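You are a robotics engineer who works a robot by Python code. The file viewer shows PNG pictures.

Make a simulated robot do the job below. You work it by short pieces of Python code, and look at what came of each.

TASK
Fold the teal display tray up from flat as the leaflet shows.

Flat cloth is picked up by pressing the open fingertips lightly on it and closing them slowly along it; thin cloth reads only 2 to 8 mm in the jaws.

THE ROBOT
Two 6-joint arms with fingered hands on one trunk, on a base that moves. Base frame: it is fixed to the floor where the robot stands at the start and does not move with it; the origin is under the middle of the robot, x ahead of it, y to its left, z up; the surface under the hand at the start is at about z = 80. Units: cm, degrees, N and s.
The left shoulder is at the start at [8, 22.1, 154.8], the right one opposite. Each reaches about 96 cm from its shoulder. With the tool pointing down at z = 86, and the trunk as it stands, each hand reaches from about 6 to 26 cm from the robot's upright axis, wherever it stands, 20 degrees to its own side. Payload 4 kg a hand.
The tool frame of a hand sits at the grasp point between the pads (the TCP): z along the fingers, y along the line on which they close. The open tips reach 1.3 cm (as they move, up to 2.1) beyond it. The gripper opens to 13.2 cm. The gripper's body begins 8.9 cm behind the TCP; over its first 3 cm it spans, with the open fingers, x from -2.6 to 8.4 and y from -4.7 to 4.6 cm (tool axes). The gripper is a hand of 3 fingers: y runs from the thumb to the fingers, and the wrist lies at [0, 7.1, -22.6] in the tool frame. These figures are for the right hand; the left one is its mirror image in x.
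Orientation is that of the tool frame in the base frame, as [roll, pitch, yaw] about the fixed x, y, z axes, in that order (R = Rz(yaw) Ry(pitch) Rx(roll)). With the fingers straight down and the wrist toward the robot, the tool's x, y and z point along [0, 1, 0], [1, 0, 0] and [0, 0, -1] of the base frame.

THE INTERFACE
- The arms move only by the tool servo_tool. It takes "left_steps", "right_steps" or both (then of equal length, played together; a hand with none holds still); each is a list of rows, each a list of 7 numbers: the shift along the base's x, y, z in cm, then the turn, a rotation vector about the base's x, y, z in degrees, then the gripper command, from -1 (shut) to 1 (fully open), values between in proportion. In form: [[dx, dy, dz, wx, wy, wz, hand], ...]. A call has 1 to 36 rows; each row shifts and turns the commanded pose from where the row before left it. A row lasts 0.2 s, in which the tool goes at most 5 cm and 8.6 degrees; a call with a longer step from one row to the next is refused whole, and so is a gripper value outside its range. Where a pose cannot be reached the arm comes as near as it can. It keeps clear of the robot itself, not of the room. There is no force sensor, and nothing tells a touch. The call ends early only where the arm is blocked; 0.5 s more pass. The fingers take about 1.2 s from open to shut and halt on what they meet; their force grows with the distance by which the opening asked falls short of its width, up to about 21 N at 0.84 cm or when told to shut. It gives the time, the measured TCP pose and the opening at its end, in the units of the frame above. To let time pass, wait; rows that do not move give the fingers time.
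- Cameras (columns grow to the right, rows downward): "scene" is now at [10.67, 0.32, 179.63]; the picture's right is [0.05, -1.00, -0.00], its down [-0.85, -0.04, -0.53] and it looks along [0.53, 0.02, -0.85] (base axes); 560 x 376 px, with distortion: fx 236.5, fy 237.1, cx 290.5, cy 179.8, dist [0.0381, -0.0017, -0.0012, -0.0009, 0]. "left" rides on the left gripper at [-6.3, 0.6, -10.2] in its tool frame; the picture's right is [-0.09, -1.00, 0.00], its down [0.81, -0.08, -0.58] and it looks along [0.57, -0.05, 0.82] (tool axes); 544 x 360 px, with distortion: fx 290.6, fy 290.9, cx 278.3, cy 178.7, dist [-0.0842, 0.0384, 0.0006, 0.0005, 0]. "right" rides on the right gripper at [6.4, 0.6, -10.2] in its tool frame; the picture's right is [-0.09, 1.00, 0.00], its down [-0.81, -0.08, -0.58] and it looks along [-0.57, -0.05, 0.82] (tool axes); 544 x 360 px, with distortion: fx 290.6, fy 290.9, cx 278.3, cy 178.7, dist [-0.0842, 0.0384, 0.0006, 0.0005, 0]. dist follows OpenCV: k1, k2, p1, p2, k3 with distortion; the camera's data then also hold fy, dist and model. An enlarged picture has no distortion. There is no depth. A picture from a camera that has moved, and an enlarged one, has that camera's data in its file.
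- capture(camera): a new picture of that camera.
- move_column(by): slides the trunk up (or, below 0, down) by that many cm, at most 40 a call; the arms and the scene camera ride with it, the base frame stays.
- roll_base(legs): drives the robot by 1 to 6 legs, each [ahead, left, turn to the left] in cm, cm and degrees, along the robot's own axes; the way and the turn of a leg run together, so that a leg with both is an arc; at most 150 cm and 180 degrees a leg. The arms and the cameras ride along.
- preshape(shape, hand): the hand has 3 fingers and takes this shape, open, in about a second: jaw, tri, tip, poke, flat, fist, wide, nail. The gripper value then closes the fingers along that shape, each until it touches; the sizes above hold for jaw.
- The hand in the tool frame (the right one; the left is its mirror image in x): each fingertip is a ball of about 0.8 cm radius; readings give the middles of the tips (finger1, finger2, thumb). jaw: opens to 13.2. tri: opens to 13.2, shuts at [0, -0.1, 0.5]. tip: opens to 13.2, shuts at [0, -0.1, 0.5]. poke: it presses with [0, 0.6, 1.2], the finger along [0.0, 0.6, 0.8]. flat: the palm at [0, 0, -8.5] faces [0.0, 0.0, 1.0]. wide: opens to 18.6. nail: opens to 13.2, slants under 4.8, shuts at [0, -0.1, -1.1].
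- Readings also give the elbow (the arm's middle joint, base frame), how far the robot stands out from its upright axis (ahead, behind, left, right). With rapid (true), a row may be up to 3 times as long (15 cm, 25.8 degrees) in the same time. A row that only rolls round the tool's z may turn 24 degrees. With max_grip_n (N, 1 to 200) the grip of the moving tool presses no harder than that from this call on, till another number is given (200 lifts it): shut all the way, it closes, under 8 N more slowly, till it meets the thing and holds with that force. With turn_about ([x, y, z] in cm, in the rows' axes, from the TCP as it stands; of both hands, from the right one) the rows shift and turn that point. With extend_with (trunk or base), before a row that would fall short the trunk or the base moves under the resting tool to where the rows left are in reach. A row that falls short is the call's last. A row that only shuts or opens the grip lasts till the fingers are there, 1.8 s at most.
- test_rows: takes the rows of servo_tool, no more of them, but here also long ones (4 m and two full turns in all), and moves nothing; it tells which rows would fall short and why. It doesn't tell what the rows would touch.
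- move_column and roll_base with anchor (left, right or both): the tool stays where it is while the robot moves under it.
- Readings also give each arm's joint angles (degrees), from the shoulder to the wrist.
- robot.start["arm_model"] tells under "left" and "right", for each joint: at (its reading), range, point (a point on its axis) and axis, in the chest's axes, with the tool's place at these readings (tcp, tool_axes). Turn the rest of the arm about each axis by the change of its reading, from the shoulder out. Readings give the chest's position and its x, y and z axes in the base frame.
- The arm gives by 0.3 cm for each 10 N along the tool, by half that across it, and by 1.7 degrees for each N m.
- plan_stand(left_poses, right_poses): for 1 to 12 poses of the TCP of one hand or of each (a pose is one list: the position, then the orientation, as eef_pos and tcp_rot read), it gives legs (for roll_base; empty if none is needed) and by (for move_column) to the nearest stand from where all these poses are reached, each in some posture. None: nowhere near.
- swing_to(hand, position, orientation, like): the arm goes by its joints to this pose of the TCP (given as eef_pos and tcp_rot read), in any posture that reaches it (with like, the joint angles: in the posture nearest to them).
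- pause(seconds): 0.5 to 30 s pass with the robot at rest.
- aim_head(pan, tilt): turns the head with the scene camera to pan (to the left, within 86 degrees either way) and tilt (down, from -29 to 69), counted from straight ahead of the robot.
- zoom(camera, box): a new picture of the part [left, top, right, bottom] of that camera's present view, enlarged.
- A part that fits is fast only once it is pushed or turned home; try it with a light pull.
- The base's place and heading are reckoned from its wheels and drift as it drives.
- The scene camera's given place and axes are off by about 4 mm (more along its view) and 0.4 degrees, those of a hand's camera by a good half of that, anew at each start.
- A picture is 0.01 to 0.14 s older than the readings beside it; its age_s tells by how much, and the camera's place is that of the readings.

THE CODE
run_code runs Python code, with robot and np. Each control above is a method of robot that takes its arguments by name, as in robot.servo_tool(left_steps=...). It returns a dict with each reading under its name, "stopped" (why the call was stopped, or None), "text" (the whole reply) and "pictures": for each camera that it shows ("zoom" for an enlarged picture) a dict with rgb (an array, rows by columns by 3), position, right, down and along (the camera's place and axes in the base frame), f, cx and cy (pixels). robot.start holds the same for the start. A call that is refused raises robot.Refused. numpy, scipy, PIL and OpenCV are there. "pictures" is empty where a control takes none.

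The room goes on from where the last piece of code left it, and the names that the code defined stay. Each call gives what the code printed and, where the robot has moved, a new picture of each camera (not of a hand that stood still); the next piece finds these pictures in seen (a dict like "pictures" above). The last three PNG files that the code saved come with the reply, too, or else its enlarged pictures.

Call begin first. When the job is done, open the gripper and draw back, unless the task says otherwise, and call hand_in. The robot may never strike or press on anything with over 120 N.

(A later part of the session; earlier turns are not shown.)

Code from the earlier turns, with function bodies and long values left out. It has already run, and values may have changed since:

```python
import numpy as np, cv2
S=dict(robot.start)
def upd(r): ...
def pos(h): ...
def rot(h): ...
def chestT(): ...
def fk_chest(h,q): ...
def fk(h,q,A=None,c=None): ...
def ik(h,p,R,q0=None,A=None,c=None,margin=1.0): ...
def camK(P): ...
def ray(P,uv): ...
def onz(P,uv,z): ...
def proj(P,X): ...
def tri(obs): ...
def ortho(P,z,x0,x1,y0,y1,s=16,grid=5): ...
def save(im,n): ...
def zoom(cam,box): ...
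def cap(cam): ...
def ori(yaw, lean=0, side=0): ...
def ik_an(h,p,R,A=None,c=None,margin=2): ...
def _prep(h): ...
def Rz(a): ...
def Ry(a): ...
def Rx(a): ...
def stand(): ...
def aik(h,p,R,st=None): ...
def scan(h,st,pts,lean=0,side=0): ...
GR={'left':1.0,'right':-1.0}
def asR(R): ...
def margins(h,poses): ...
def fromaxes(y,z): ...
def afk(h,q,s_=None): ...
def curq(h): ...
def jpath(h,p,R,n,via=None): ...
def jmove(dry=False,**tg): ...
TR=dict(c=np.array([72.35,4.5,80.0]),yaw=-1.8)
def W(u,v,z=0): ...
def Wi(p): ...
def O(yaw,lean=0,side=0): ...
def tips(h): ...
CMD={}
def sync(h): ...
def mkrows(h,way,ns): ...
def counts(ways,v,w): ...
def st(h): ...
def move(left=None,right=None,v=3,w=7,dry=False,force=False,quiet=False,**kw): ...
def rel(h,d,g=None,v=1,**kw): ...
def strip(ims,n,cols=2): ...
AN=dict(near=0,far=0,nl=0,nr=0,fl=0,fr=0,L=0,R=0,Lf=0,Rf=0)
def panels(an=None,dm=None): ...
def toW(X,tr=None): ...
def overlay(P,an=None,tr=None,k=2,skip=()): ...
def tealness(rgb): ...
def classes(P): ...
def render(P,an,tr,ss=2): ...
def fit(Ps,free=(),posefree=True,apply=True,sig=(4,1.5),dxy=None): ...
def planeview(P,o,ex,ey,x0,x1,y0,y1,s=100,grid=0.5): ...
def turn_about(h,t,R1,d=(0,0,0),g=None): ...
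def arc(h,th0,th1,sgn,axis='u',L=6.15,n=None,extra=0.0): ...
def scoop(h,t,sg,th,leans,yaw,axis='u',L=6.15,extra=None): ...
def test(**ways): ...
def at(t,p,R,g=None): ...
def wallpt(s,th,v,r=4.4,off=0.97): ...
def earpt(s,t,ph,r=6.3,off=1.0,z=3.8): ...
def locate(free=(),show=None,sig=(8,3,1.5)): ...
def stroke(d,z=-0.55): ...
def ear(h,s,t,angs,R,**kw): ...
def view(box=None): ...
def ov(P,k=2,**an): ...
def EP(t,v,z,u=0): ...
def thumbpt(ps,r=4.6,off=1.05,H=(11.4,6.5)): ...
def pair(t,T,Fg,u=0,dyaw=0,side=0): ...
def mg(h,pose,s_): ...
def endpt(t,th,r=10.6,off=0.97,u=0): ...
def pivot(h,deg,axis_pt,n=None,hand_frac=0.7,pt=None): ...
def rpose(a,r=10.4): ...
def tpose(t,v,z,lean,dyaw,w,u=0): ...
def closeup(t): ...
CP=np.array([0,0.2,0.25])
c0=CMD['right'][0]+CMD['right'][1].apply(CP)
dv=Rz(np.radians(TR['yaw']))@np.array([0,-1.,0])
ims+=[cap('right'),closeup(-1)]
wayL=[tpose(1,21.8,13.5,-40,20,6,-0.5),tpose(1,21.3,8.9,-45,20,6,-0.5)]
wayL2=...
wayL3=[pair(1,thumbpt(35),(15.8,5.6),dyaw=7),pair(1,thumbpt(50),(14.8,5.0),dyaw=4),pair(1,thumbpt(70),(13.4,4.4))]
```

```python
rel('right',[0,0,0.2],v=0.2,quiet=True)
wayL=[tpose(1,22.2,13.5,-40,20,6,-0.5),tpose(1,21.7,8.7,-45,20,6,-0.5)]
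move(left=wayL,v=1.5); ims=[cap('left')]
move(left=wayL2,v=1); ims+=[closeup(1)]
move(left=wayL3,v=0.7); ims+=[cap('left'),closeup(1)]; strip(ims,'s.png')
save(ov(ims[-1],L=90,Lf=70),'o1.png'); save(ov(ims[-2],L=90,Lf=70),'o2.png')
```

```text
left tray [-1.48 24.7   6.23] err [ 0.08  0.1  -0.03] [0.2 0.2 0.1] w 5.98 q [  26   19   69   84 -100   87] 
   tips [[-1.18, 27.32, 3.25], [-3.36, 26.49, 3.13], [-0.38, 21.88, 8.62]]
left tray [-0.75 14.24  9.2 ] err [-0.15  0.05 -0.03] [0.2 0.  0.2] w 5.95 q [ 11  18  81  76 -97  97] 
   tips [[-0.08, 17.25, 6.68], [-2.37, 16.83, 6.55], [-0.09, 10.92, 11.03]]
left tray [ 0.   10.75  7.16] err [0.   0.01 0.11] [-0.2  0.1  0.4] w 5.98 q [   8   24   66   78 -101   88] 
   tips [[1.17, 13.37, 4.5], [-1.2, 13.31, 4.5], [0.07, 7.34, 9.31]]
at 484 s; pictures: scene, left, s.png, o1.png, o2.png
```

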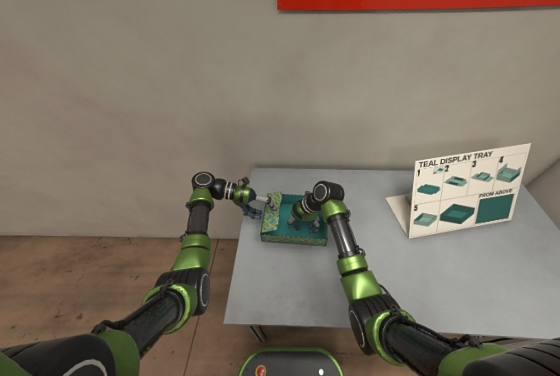

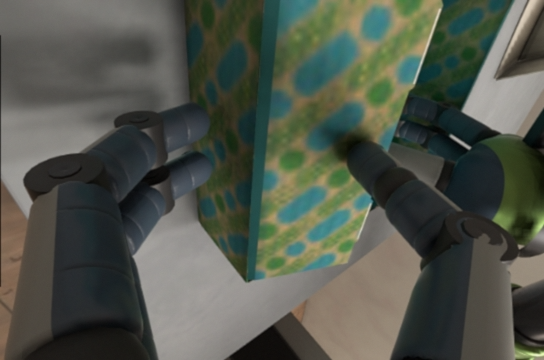

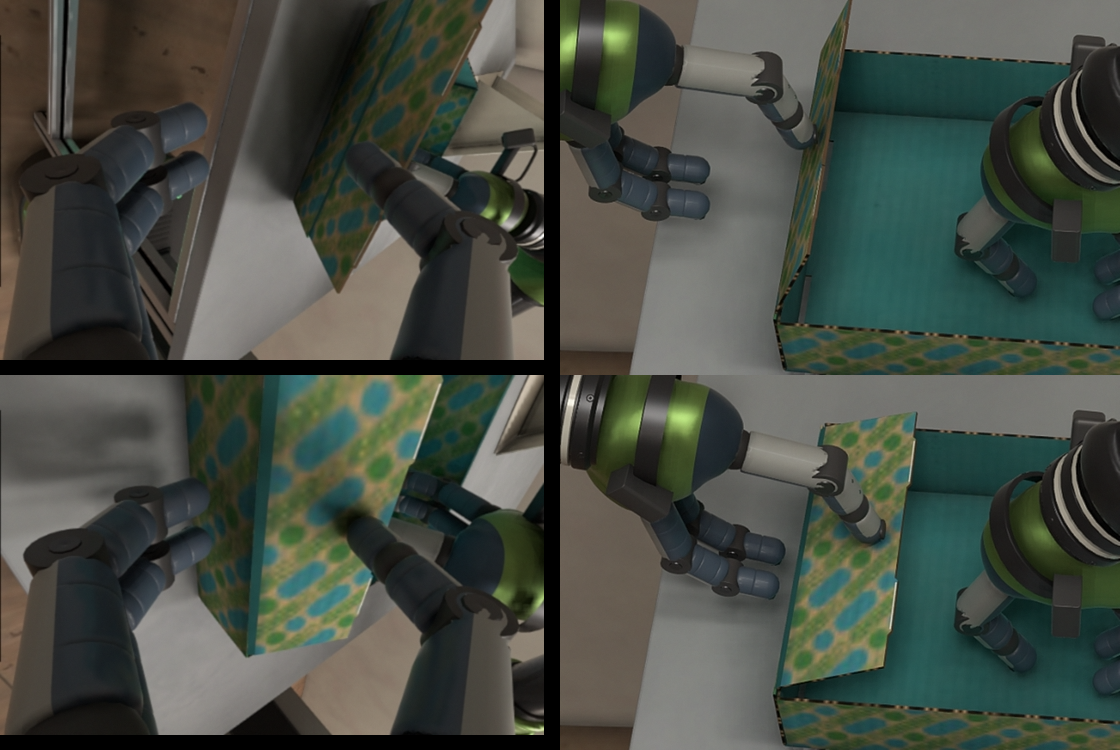

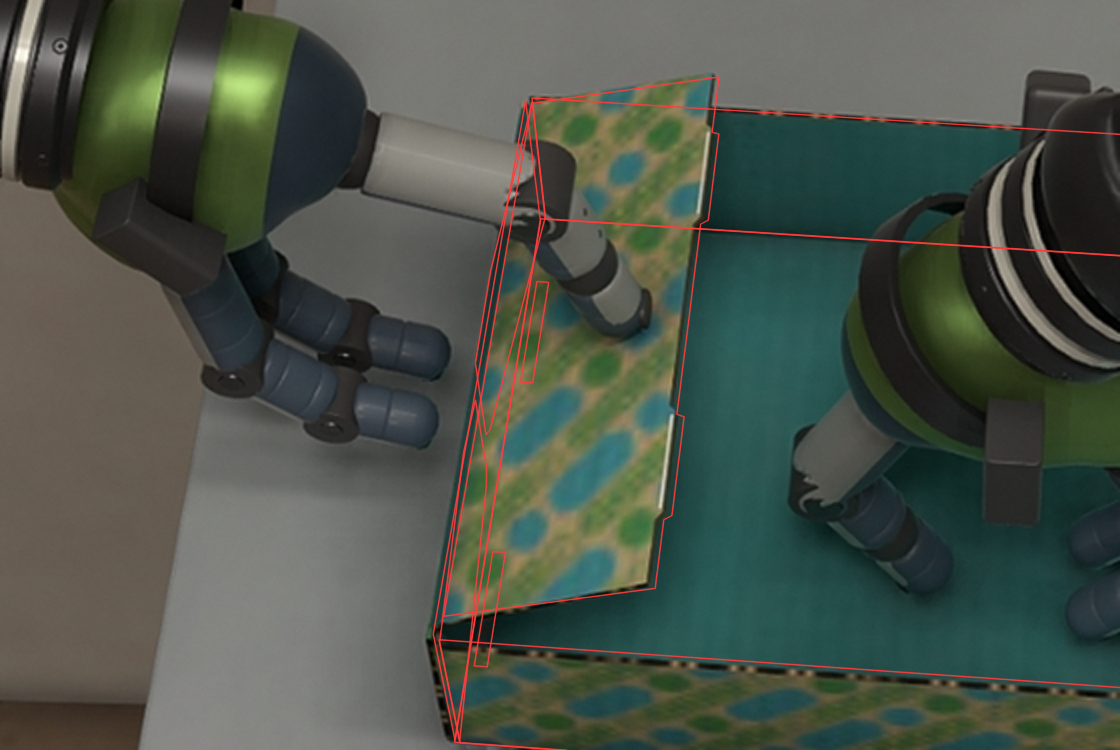

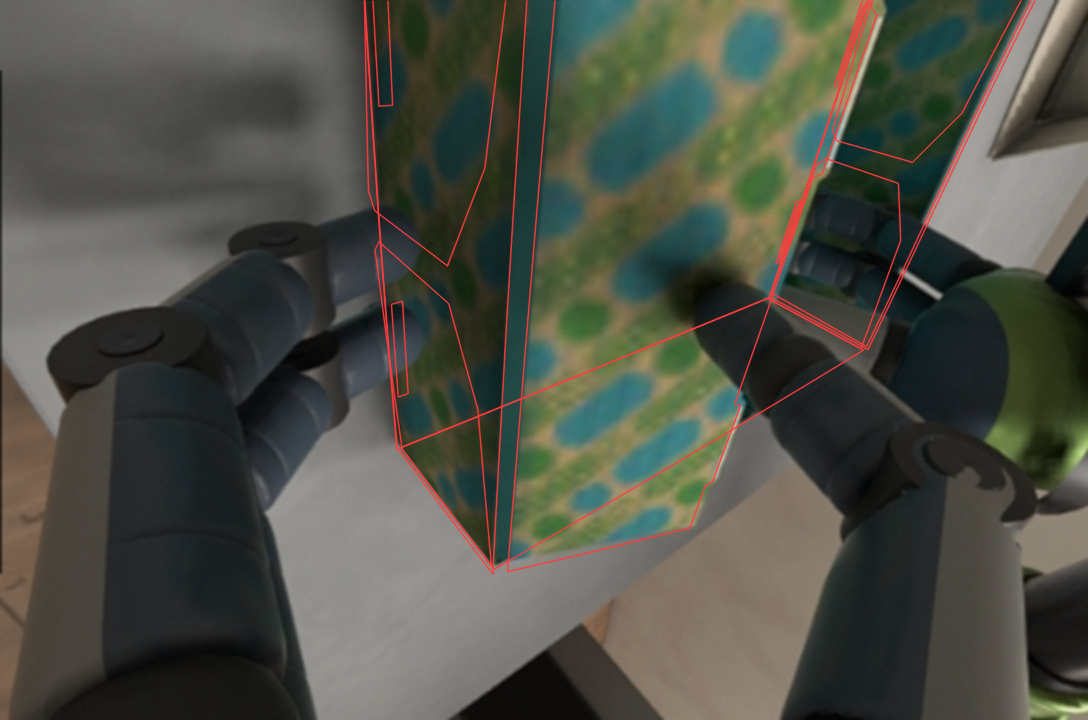

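```python
move(left=[pair(1,thumbpt(a),f) for a,f in[(80,(13.1,4.3)),(90,(12.9,4.2)),(100,(12.85,4.1)),(110,(12.85,4.0))]],v=0.5,w=4); ims=[cap('left'),closeup(1)]
move(left=[pair(1,thumbpt(a,r),f) for a,r,f in[(118,4.7,(12.85,3.9)),(126,4.8,(12.85,3.7)),(135,4.9,(12.85,3.4)),(143,5.0,(12.85,3.0)),(150,5.05,(12.85,2.7))]],v=0.5,w=4)
ims+=[cap('left'),closeup(1)]; strip(ims,'s.png'); print(S['left_fingertips'])
save(ov(ims[-1],L=90,Lf=150),'o1.png')
```

```text
left tray [0.07 9.99 5.46] err [0.07 0.02 0.09] [ 0.  -0.1  0.4] w 4.82 q [  0  22  77  58 -98  95] 
   tips [[1.25, 12.86, 4.0], [-1.15, 12.88, 4.08], [0.06, 6.7, 6.01]]
left tray [ 0.02 10.56  3.27] err [0.02 0.1  0.14] [ 0.  -0.1  0.2] w 3.17 q [ -7  22  78  40 -96  99] 
   tips [[1.17, 12.87, 2.88], [-1.2, 12.65, 2.88], [-0.05, 8.22, 2.96]]
[[-1.16, 2.3, 0.42], [1.21, 2.09, 0.41], [0.07, -2.34, 0.29]]
at 489 s; pictures: scene, left, s.png, o1.png
```

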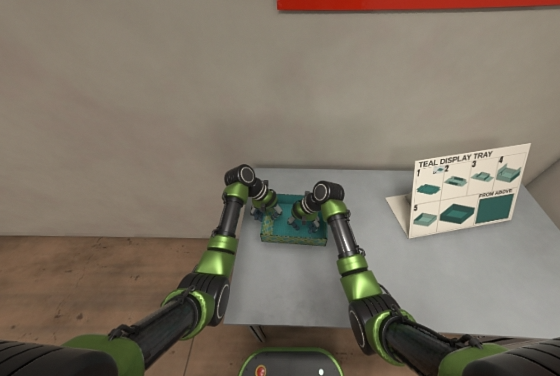

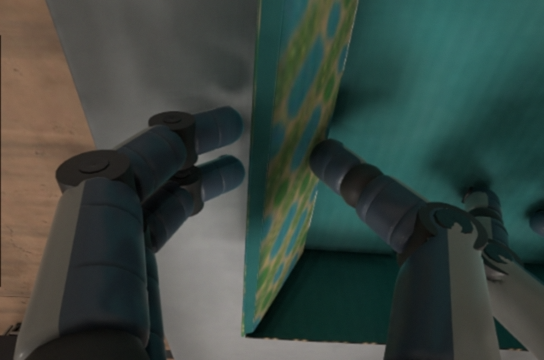

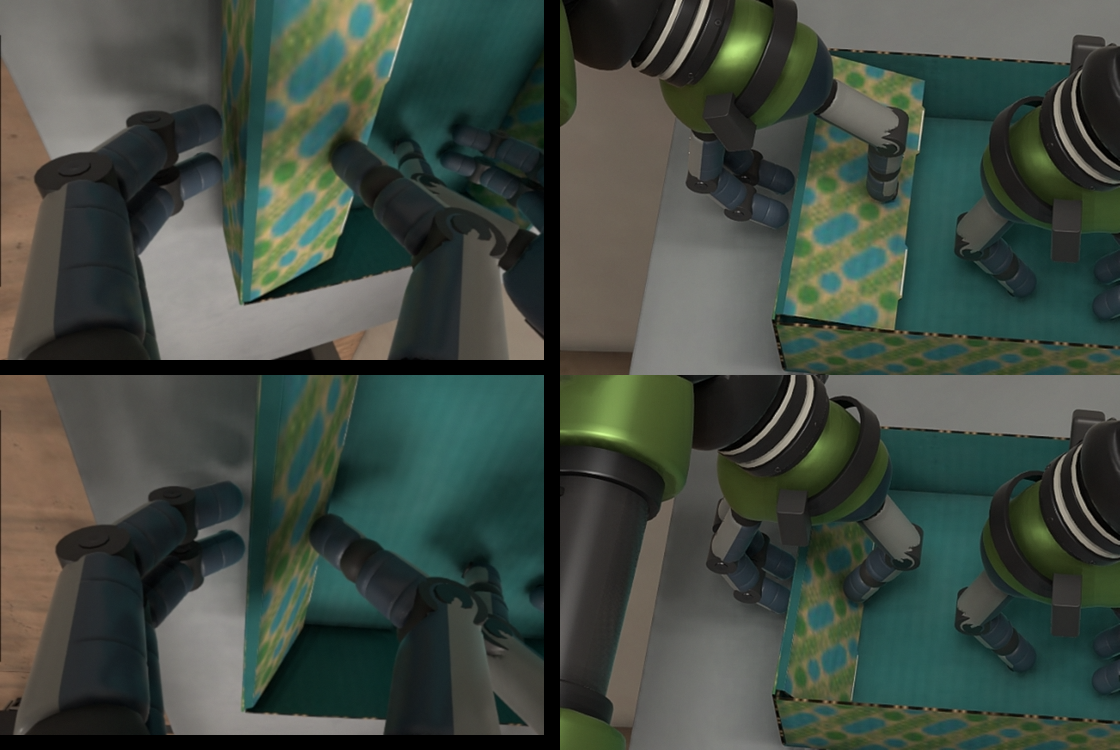

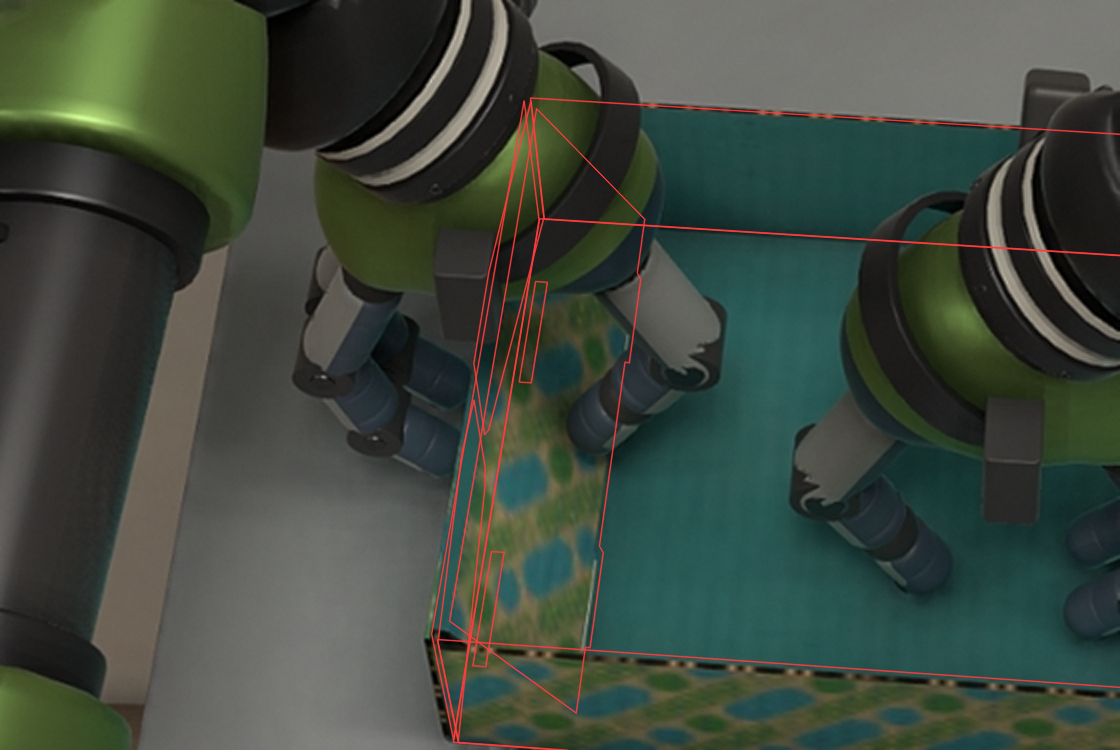

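```python
move(left=[(EP(1,10.5,2.65),O(90,5),-0.6),(EP(1,10.65,2.3),O(90,7),-0.67)],v=0.2,w=2); print(S['left_fingertips'])
ims=[cap('left'),closeup(1)]
move(left=[(EP(1,10.85,2.3),O(90,7),-0.8),(EP(1,11.0,2.33),O(90,7),-1),(EP(1,11.05,2.38),O(90,6),-1)],v=0.2,w=2); print(S['left_fingertips'])
ims+=[cap('left'),closeup(1)]; strip(ims,'s.png')
```

```text
left tray [ 0.07 10.68  2.47] err [0.07 0.03 0.17] [ 0.2 -0.3  0. ] w 2.35 q [ -9  22  78  33 -96 100] 
   tips [[1.28, 12.46, 2.25], [-1.19, 12.4, 2.23], [0.09, 8.84, 2.0]]
[[-1.21, 1.74, 0.45], [1.26, 1.68, 0.45], [-0.02, -1.89, 0.24]]
left tray [ 0.07 10.86  2.4 ] err [ 0.06 -0.19  0.02] [-0.  -0.3 -0.1] w 2.05 q [ -8  22  78  34 -96  99] 
   tips [[1.31, 12.27, 2.05], [-1.12, 12.26, 2.14], [0.02, 9.28, 1.99]]
[[-1.23, 1.37, 0.5], [1.2, 1.36, 0.4], [0.05, -1.62, 0.24]]
at 492 s; pictures: scene, left, s.png
```

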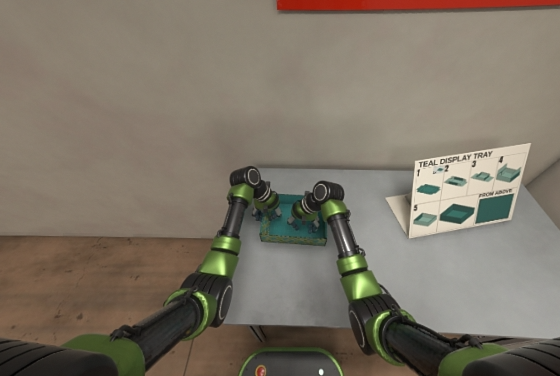

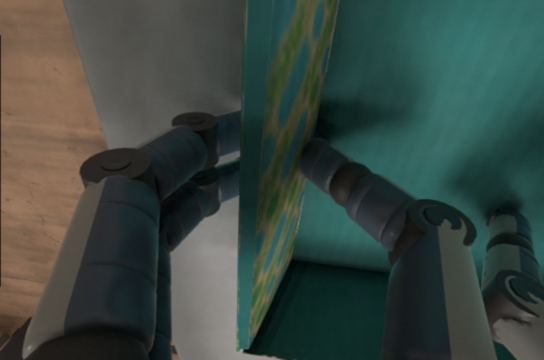

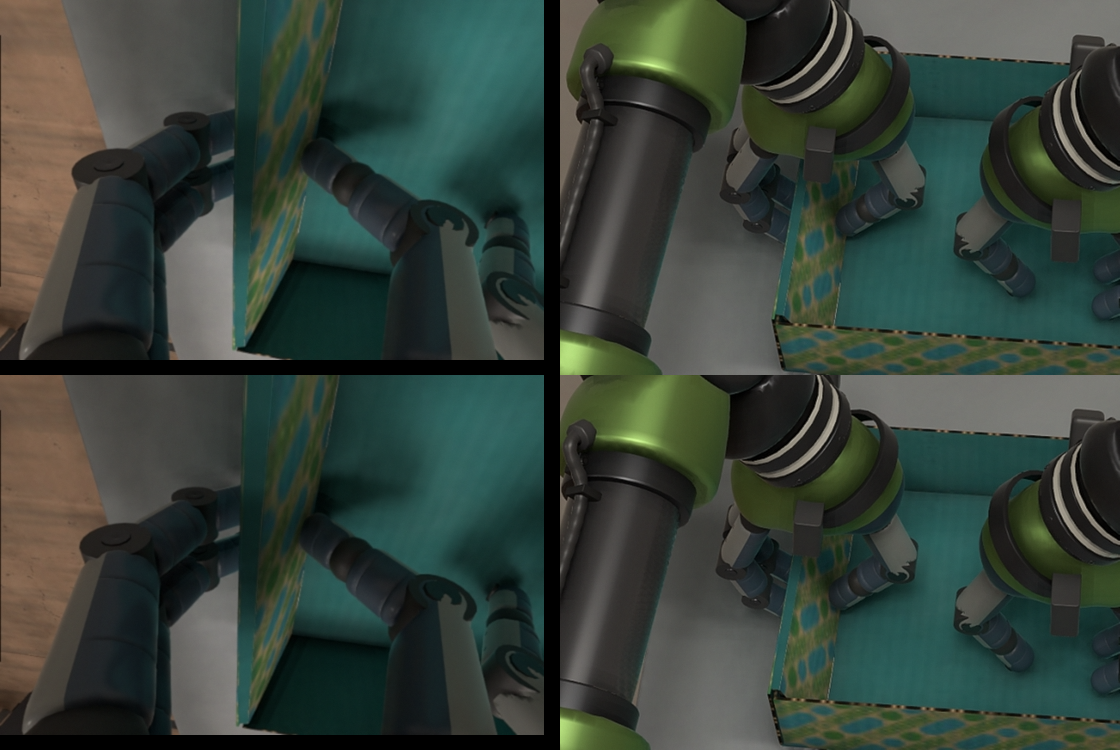

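```python
CP=np.array([0,-0.1,0.3]); c0=CMD['left'][0]+CMD['left'][1].apply(CP); dv=Rz(np.radians(TR['yaw']))@np.array([0,1.,0])
ims=[]
for l,d in[(1,0.0),(-5,0.05)]:
    move(left=[at(CP,c0+dv*d+[0,0,0.05],O(90,l),-1)],v=0.2,w=2); print(S['left_fingertips']); ims+=[cap('left'),closeup(1)]
strip(ims,'s.png'); st('right')
```

```text
left tray [ 0.11 11.15  2.27] err [ 0.12  0.06 -0.15] [-0.  -0.3  0. ] w 1.29 q [ -6  22  77  39 -96  97] 
   tips [[1.41, 12.05, 1.96], [-1.08, 12.13, 2.01], [0.11, 10.18, 2.16]]
[[-1.29, 0.9, 0.33], [1.2, 0.98, 0.27], [0.0, -0.97, 0.09]]
left tray [ 0.06 11.3   2.3 ] err [ 0.07  0.14 -0.11] [ 0.4 -0.2  0. ] w 1.26 q [ -4  22  76  45 -96  95] 
   tips [[1.29, 12.07, 1.98], [-1.15, 12.09, 1.9], [0.05, 10.27, 2.29]]
[[-1.23, 0.79, 0.26], [1.21, 0.82, 0.33], [0.01, -1.03, 0.09]]
right tray [-2.84 -3.95  1.72] err [-0.05 -0.05  0.52] [ 0.4 -0.3 -0.3] w 3.1 q [-13  15  86  37 -88 110] 
   tips [[-1.72, -6.46, 1.11], [-4.13, -6.37, 1.18], [-2.8, -1.46, 1.23]]
at 496 s; pictures: scene, left, s.png
```

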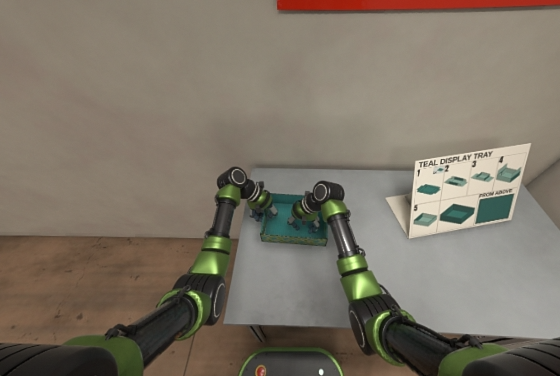

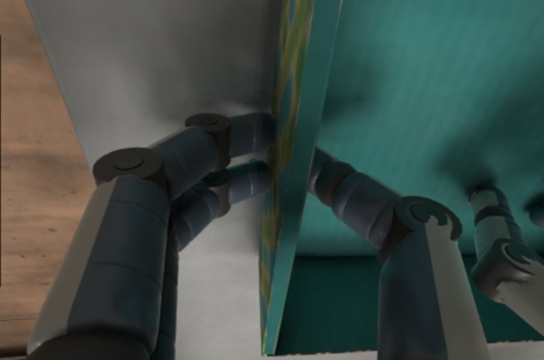

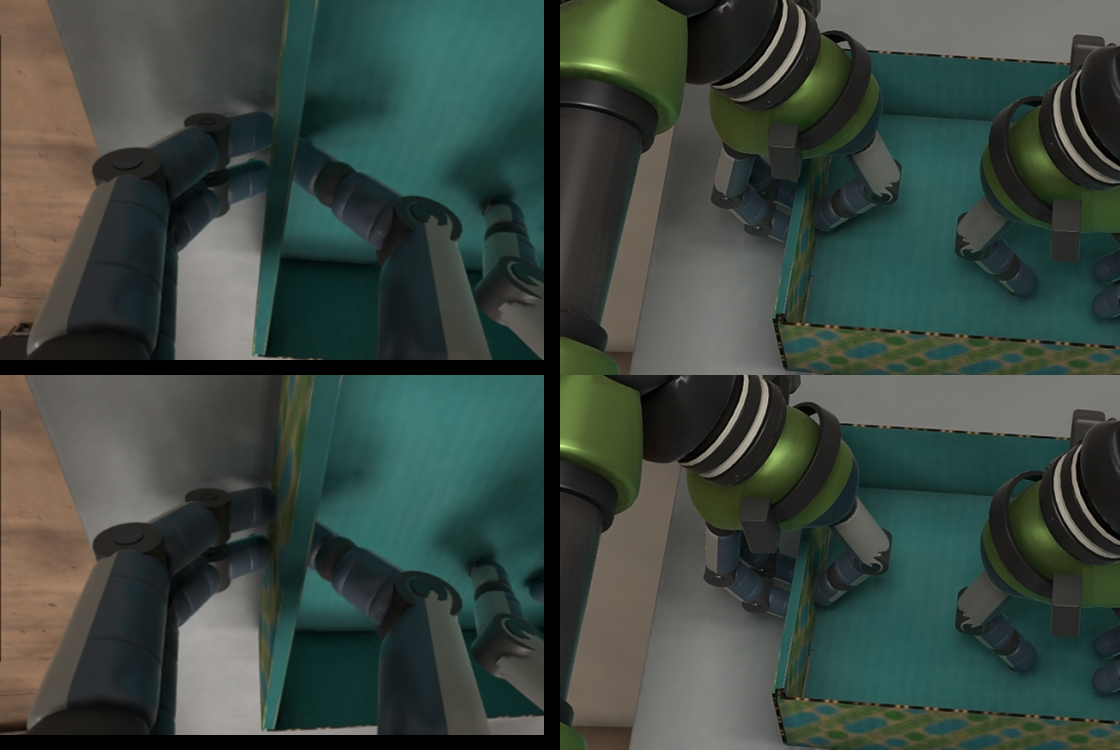

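```python
move(left=[at(CP,c0+dv*0.05+[0,0,0.05],O(90,0),-1)],v=0.2,w=2,quiet=True)
move(left=[(None,None,g) for g in(-0.85,-0.75,-0.65,-0.55,-0.45,-0.4,-0.4)],quiet=True)
move(left=[(EP(1,11.3,10),None,None)],right=[(W(-2.8,-3.9,10),None,None)],v=1.2,quiet=True)
move(left=[(EP(1,24,14,0),O(110,-10),1)],right=[(EP(-1,19,14,-3),O(-110,0),1)],v=2.2)
AN.update(L=90,Lf=180,nl=90,fl=90,near=90,far=90)
upd(robot.pause(seconds=3))
locate()
c=proj(cap('scene'),W(0,0,3))[0]; Z=zoom('scene',[c[0]-48,c[1]-32,c[0]+48,c[1]+32])
save(cv2.resize(Z['rgb'],None,fx=2,fy=2,interpolation=cv2.INTER_CUBIC),'o1.png'); save(ov(Z),'o2.png')
```

```text
left tray [ 0.05 24.08 14.03] err [0.05 0.08 0.03] [0.4 0.  0.1] w 13.06 q [  13   23   94   52 -104  112] 
   tips [[-1.24, 31.31, 12.28], [-3.55, 30.44, 12.35], [2.58, 17.04, 14.93]]
right tray [ -3.15 -19.16  14.2 ] err [-0.16 -0.14  0.2 ] [-0.3  0.3  0.1] w 13.19 q [   6   14  110   39 -105  125] 
   tips [[-4.5, -26.51, 13.73], [-6.84, -25.64, 13.73], [-0.61, -12.1, 13.67]]
fit [71.31 12.93] -4.01 {}
at 507 s; pictures: scene, right, left, o1.png, o2.png
```

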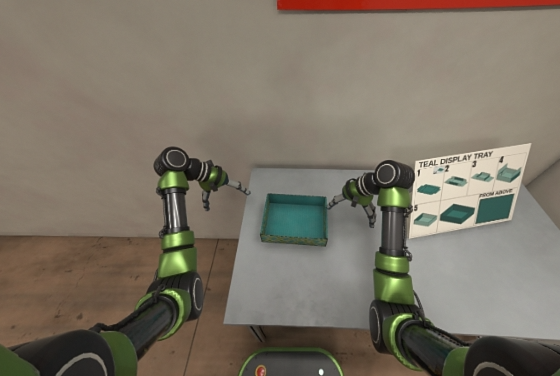

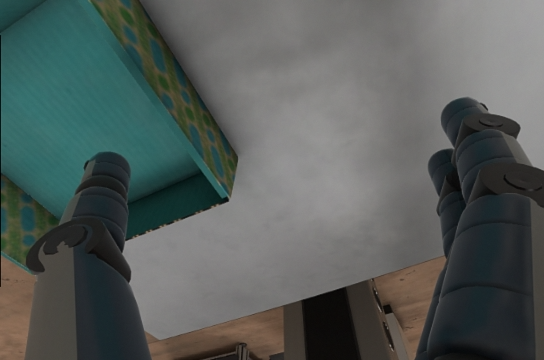

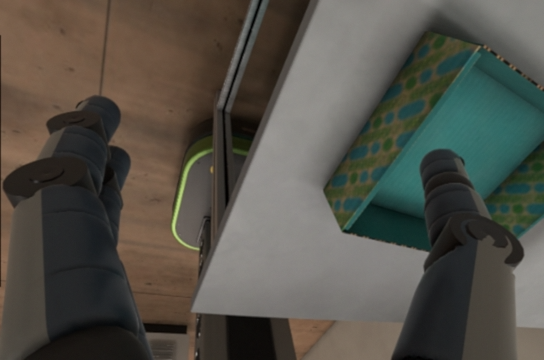

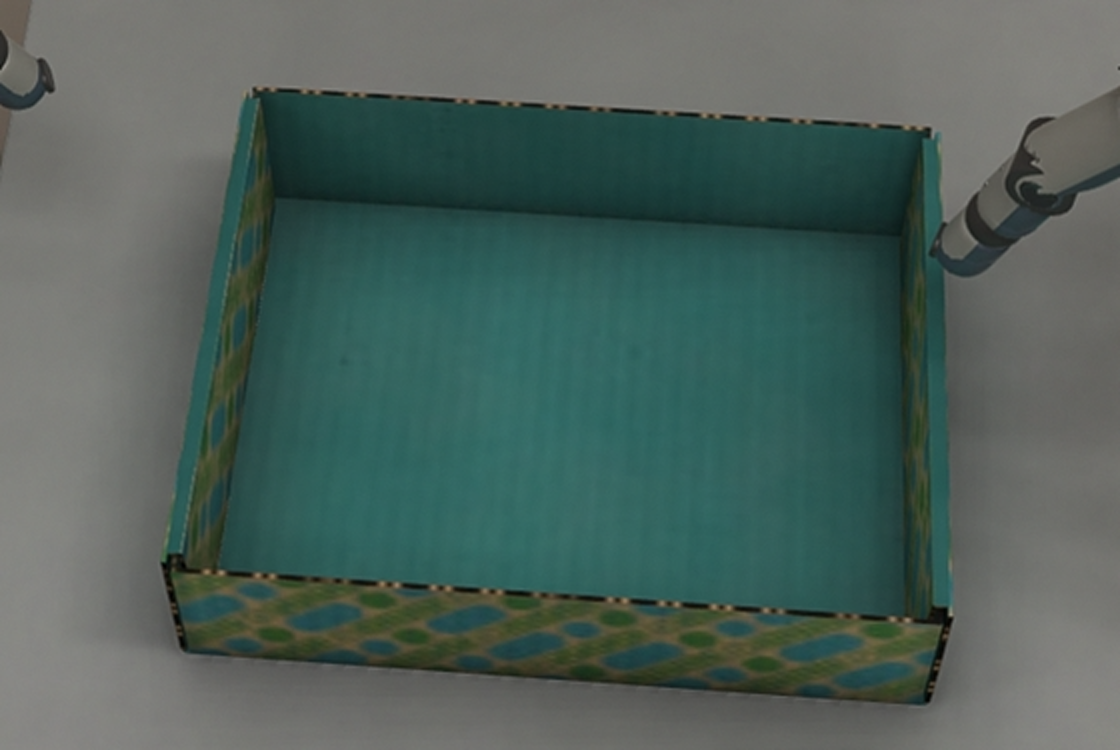

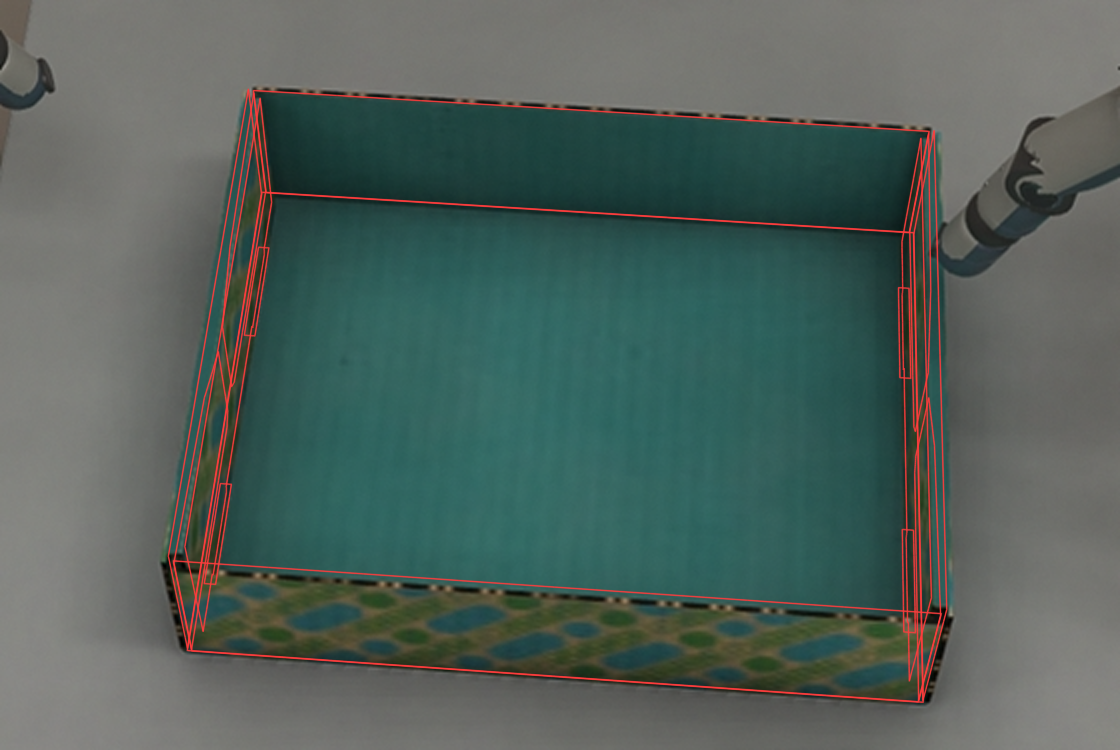

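```python
def look(h,pts,half=40):
    P=cap(h); o=[]
    for p in pts:
        u=proj(P,p)[0]; u=np.clip(u,[half*1.5,half],[543-half*1.5,359-half]); z=zoom(h,[u[0]-half*1.5,u[1]-half,u[0]+half*1.5,u[1]+half])
        o.append(np.clip(z['rgb']*1.6,0,255).astype(np.uint8))
    return o
move(right=[(W(-1,1,11),O(-100,-35),1)],v=2.5)
strip(look('right',[W(4.7,11.1,0.2),W(-4.7,11.1,0.2)],45),'s1.png'); save(cap('right')['rgb'],'r.png')
move(right=[(EP(-1,19,14,-3),O(-110,0),1)],v=2.5,quiet=True)
move(left=[(W(-1,-1,11),O(100,-35),1)],v=2.5)
strip(look('left',[W(4.7,-11.1,0.2),W(-4.7,-11.1,0.2)],45),'s2.png')
```

```text
right tray [-1.18  0.94 10.99] err [-0.18 -0.04 -0.01] [-0.4  0.  -0.1] w 13.19 q [ -5  11  94  70 -76 110] 
   tips [[-0.97, -4.95, 6.38], [-3.35, -4.5, 6.3], [-0.09, 7.23, 14.99]]
left tray [-0.96 -1.03 11.11] err [ 0.04 -0.04  0.11] [0.3 0.2 0.3] w 13.17 q [ -7  15  88  72 -82 107] 
   tips [[-0.76, 4.9, 6.45], [-3.2, 4.47, 6.54], [0.16, -7.33, 15.1]]
at 515 s; pictures: scene, left, s1.png, r.png, s2.png
```

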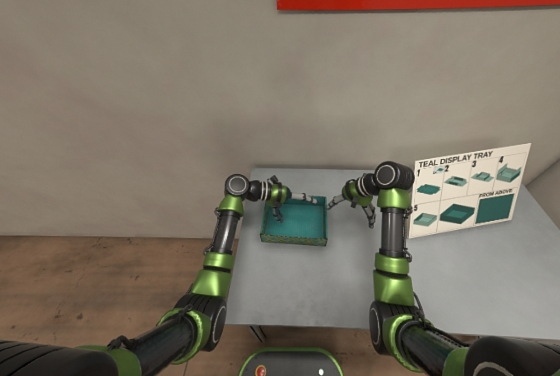

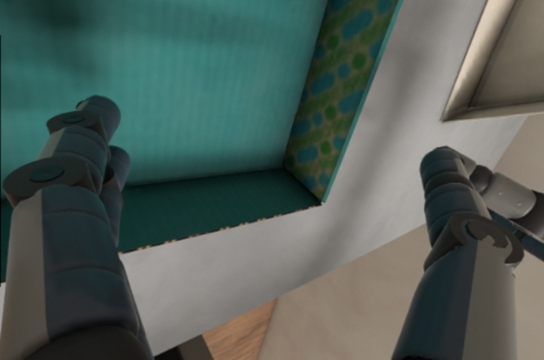

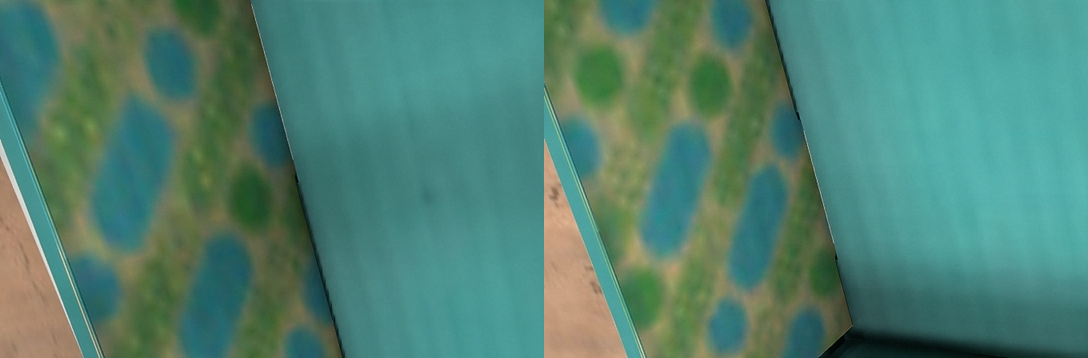

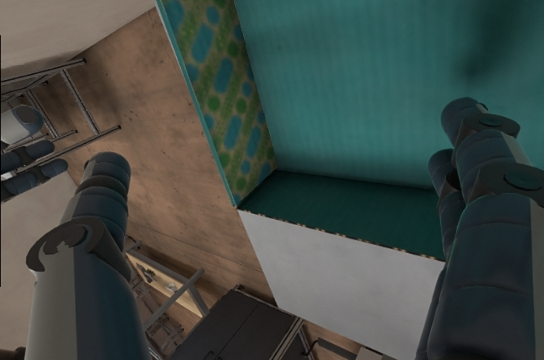

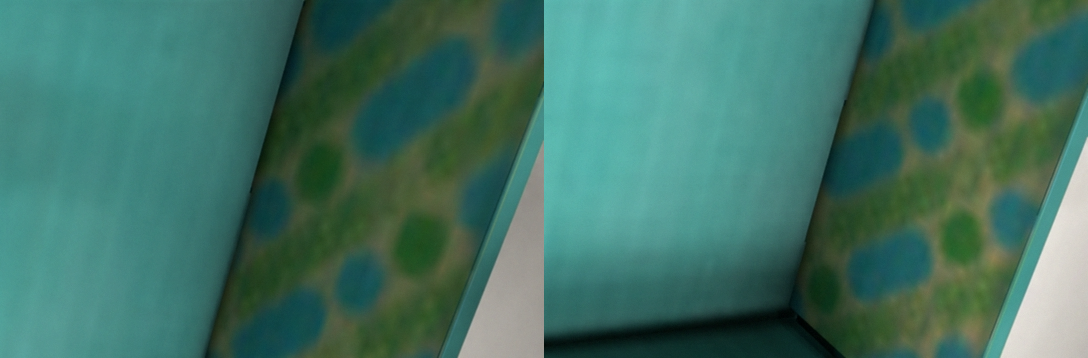

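```python
move(left=[(W(-1,6,15),O(100,-25),1),(EP(1,24,14,0),O(110,-10),1)],v=2.5,quiet=True)
move(right=[(W(-3,-6,14),O(-100,-20),1),(W(-4,2,11.5),O(-95,-30),0.2)],v=2.5)
a=look('right',[W(4.7,11.1,0.2),W(-4.7,11.1,0.2)],30)
move(right=[(W(-4,1,10),O(-95,12),1)],v=2.5)
b=look('right',[W(4.7,-11.1,0.2),W(-4.7,-11.1,0.2)],30); strip(a+b,'s.png')
```

```text
right tray [-4.29  1.91 11.57] err [-0.3  -0.07  0.07] [-0.4  0.3 -0.1] w 8.62 q [ -8  10  99  65 -81 114] 
   tips [[-3.4, -2.2, 8.56], [-5.85, -2.1, 8.56], [-3.9, 6.57, 13.64]]
right tray [-4.19  1.01  9.94] err [-0.19  0.03 -0.06] [-0.3  0.4 -0.1] w 13.19 q [-24  22  92  23 -98 129] 
   tips [[-3.63, -6.44, 10.99], [-6.03, -6.17, 11.07], [-3.63, 8.29, 7.95]]
at 522 s; pictures: scene, right, left, s.png
```

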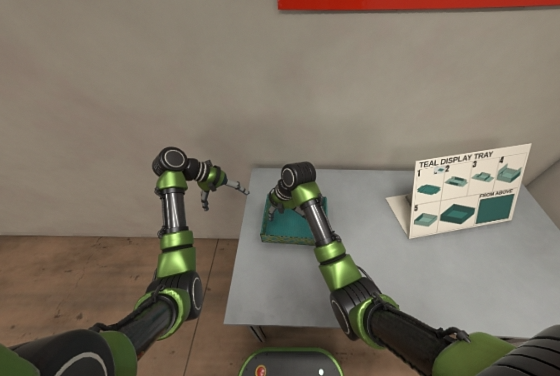

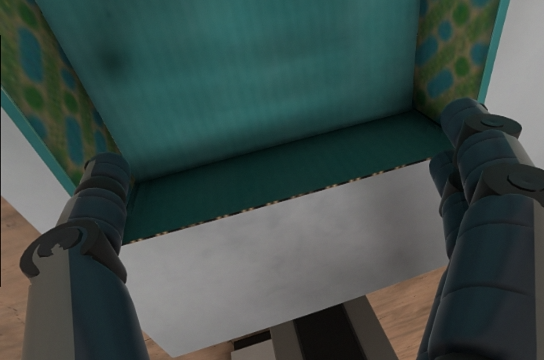

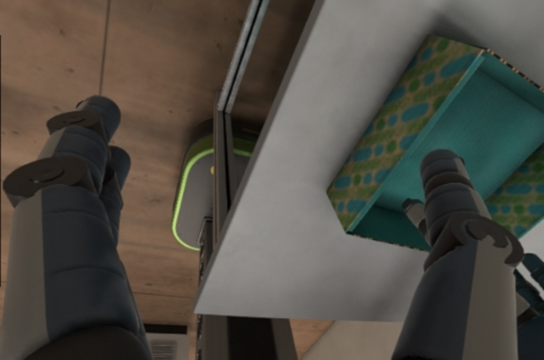

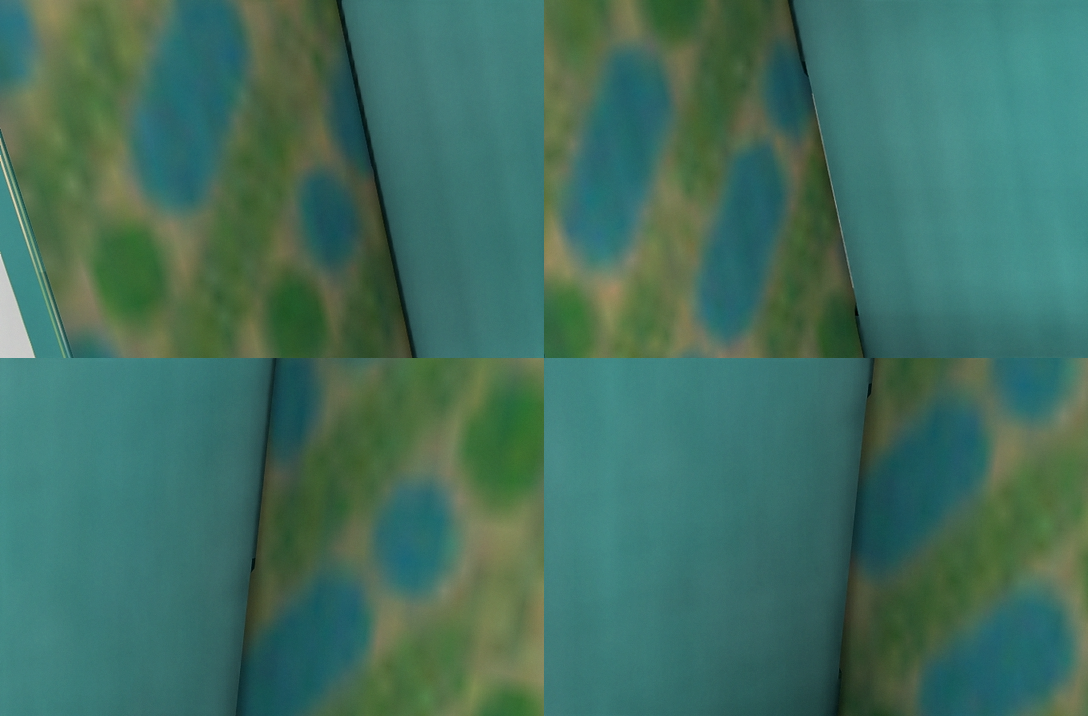

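```python
print(TR)
print(pos('left'), rot('left'), pos('right'), rot('right'))
view()
```

```text
{'c': array([71.68897454, 13.37515556, 80.        ]), 'yaw': -4.014327727252023}
[73.29 37.74 94.  ] Rotation.from_matrix(array([[-0.96173984, -0.26950568,  0.04922557],
                            [-0.2739588 ,  0.94721333, -0.16653374],
                            [-0.00174533, -0.17364791, -0.98480625]])) [67.58 14.68 89.94] Rotation.from_matrix(array([[ 0.98740027, -0.1533584 , -0.03901158],
                            [-0.1581559 , -0.96455752, -0.21122383],
                            [-0.00523596,  0.21473238, -0.97665889]]))
at 522 s; pictures: 730_zoom.png
```

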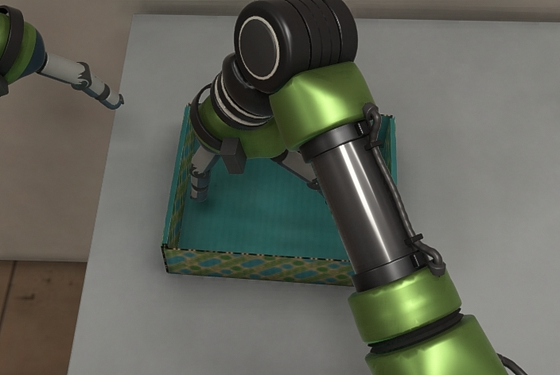

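```python
move(right=(W(-1,1,11),O(-100,-35),1))
ims=look('right',[W(-4.7,10.6,0.3),W(4.7,10.6,0.3),W(0,10.8,3)],half=30)
P=cap('right')
strip(ims+[P],'a.png')
print(tips('right'))
```

```text
right tray [-1.26  0.83 11.01] err [-0.27 -0.15  0.01] [-0.1  0.   0.1] w 13.19 q [ -5  11  94  70 -76 110] 
   tips [[-1.06, -5.07, 6.31], [-3.44, -4.67, 6.4], [-0.24, 7.16, 15.02]]
[[70.2762775   8.38950673 86.30787263]
 [67.93373608  8.95587039 86.39637061]
 [71.95209924 20.53108581 95.01804363]]
at 524 s; pictures: scene, right, a.png
```

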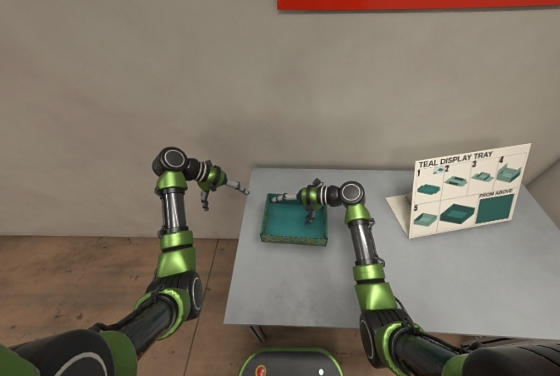

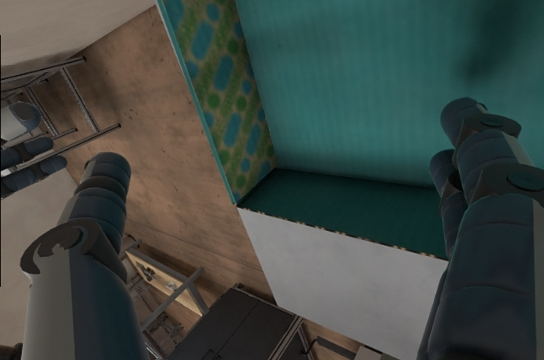

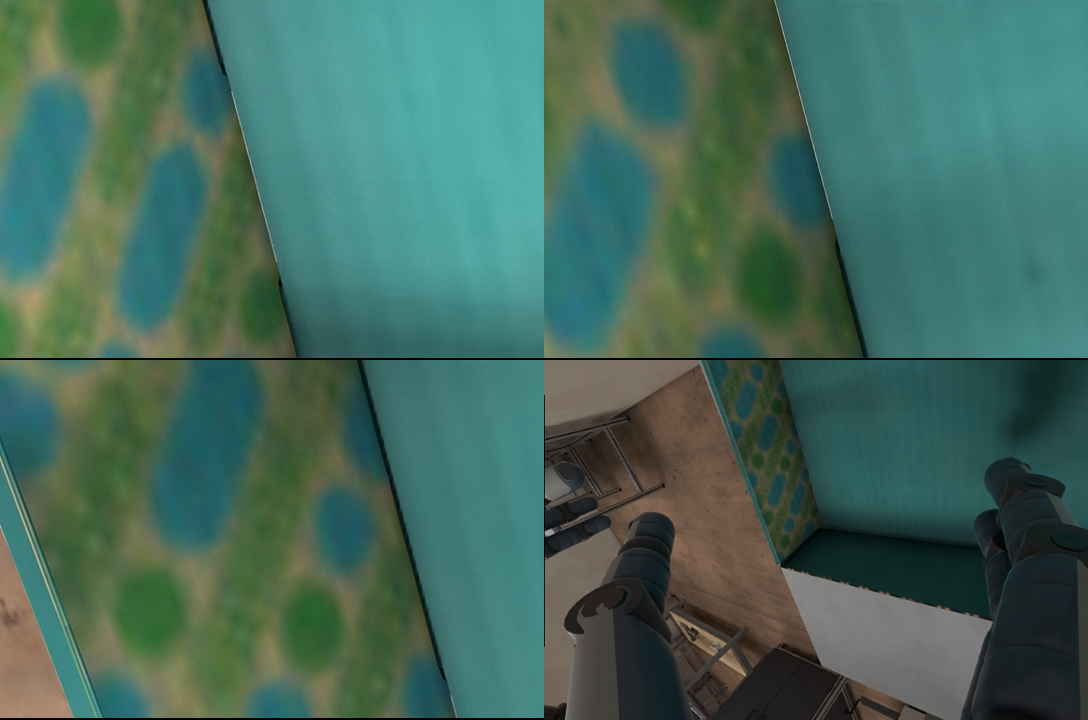

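```python
move(right=[(W(-1,-2,15),O(-100,-10),1),(EP(-1,19,14,-3),O(-110,0),1)])
P=locate(show='b.png'); print(TR)
move(left=[(EP(1,14,13),O(95,0),-1),(EP(1,11.45,9),O(90,0),-1)])
a=closeup(1); b=cap('left'); strip([a,b],'a.png')
```

```text
right tray [ -3.04 -18.99  14.43] err [-0.04  0.01  0.43] [-0.2  0.2  0. ] w 13.19 q [   6   14  110   39 -105  125] 
   tips [[-4.44, -26.39, 13.92], [-6.69, -25.53, 14.0], [-0.53, -11.87, 14.01]]
fit [71.31 12.93] -3.99 {}
{'c': array([71.69262885, 13.37965907, 80.        ]), 'yaw': -3.9878420123560607}
left tray [ 0.09 11.51  9.14] err [0.09 0.06 0.14] [ 0.4  0.1 -0. ] w 6.47 q [  -5   24   86   41 -104  104] 
   tips [[1.32, 15.8, 8.7], [-1.11, 15.63, 8.64], [0.14, 7.45, 8.72]]
at 528 s; pictures: scene, right, left, b.png, a.png
```

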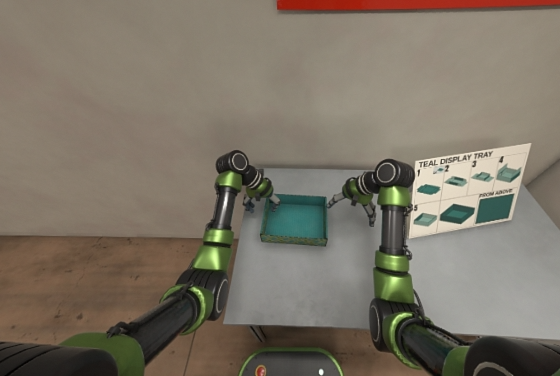

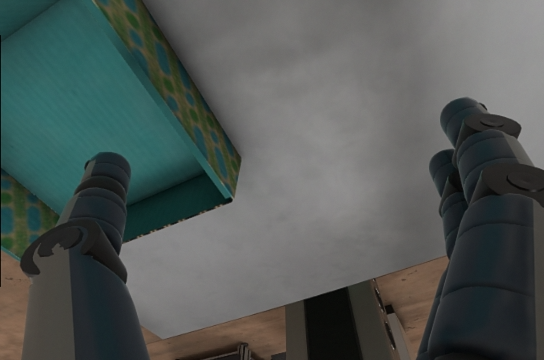

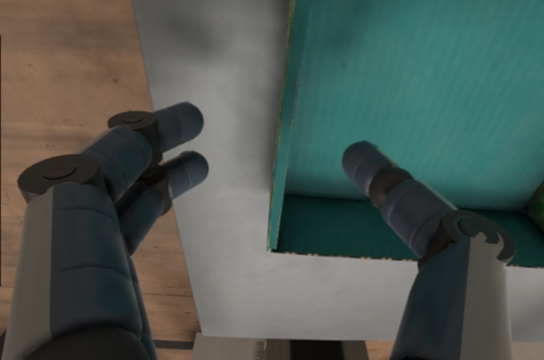

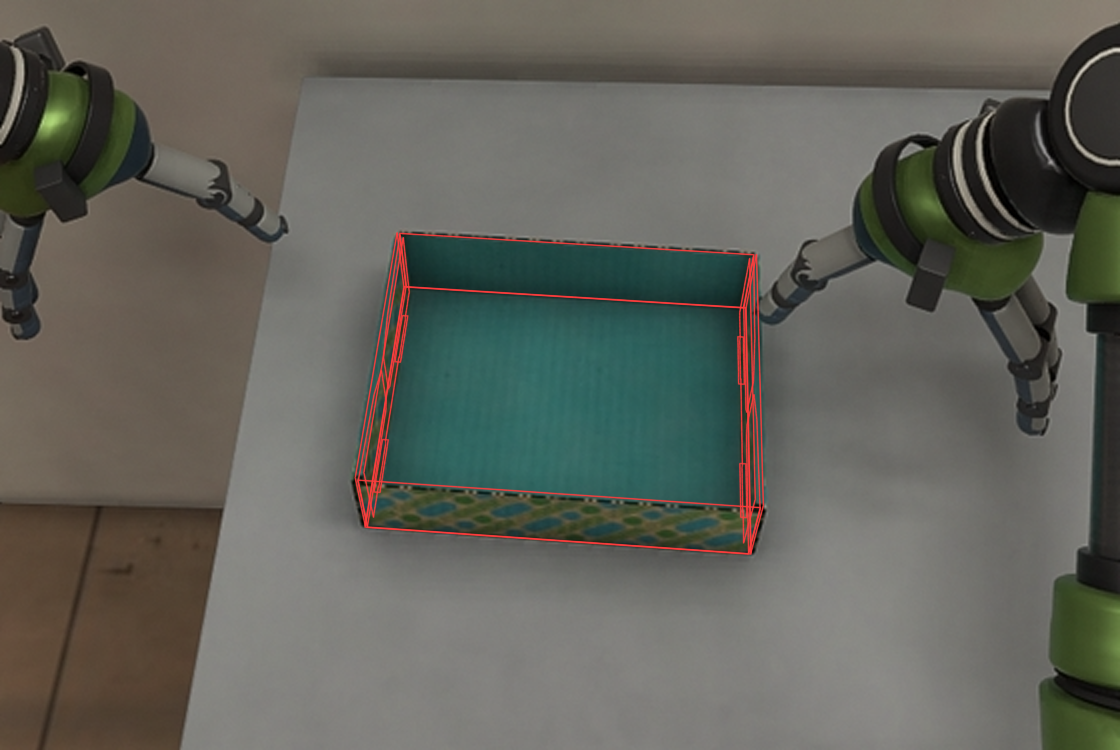

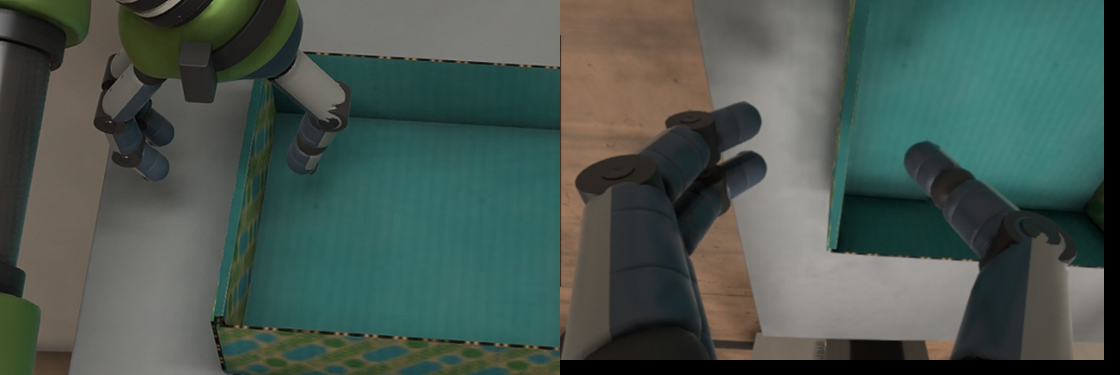

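```python
print(GR)
r=robot.pause(seconds=0.5); upd(r); st('left')
P=cap('left'); c=proj(P,W(0,11.4,6.4))[0]; print(c)
z=zoom('left',[200,60,380,260])
```

```text
{'left': -1.0, 'right': 1.0}
left tray [ 0.09 11.52  9.17] err [0.09 0.07 0.17] [0.4 0.1 0.1] w 0.0 q [  -5   24   86   41 -104  104] 
   tips [[1.3, 12.16, 8.62], [-1.14, 12.01, 8.57], [0.08, 10.88, 8.8]]
[283.44645517 136.17809374]
at 531 s; pictures: scene, left, 748_zoom.png
```

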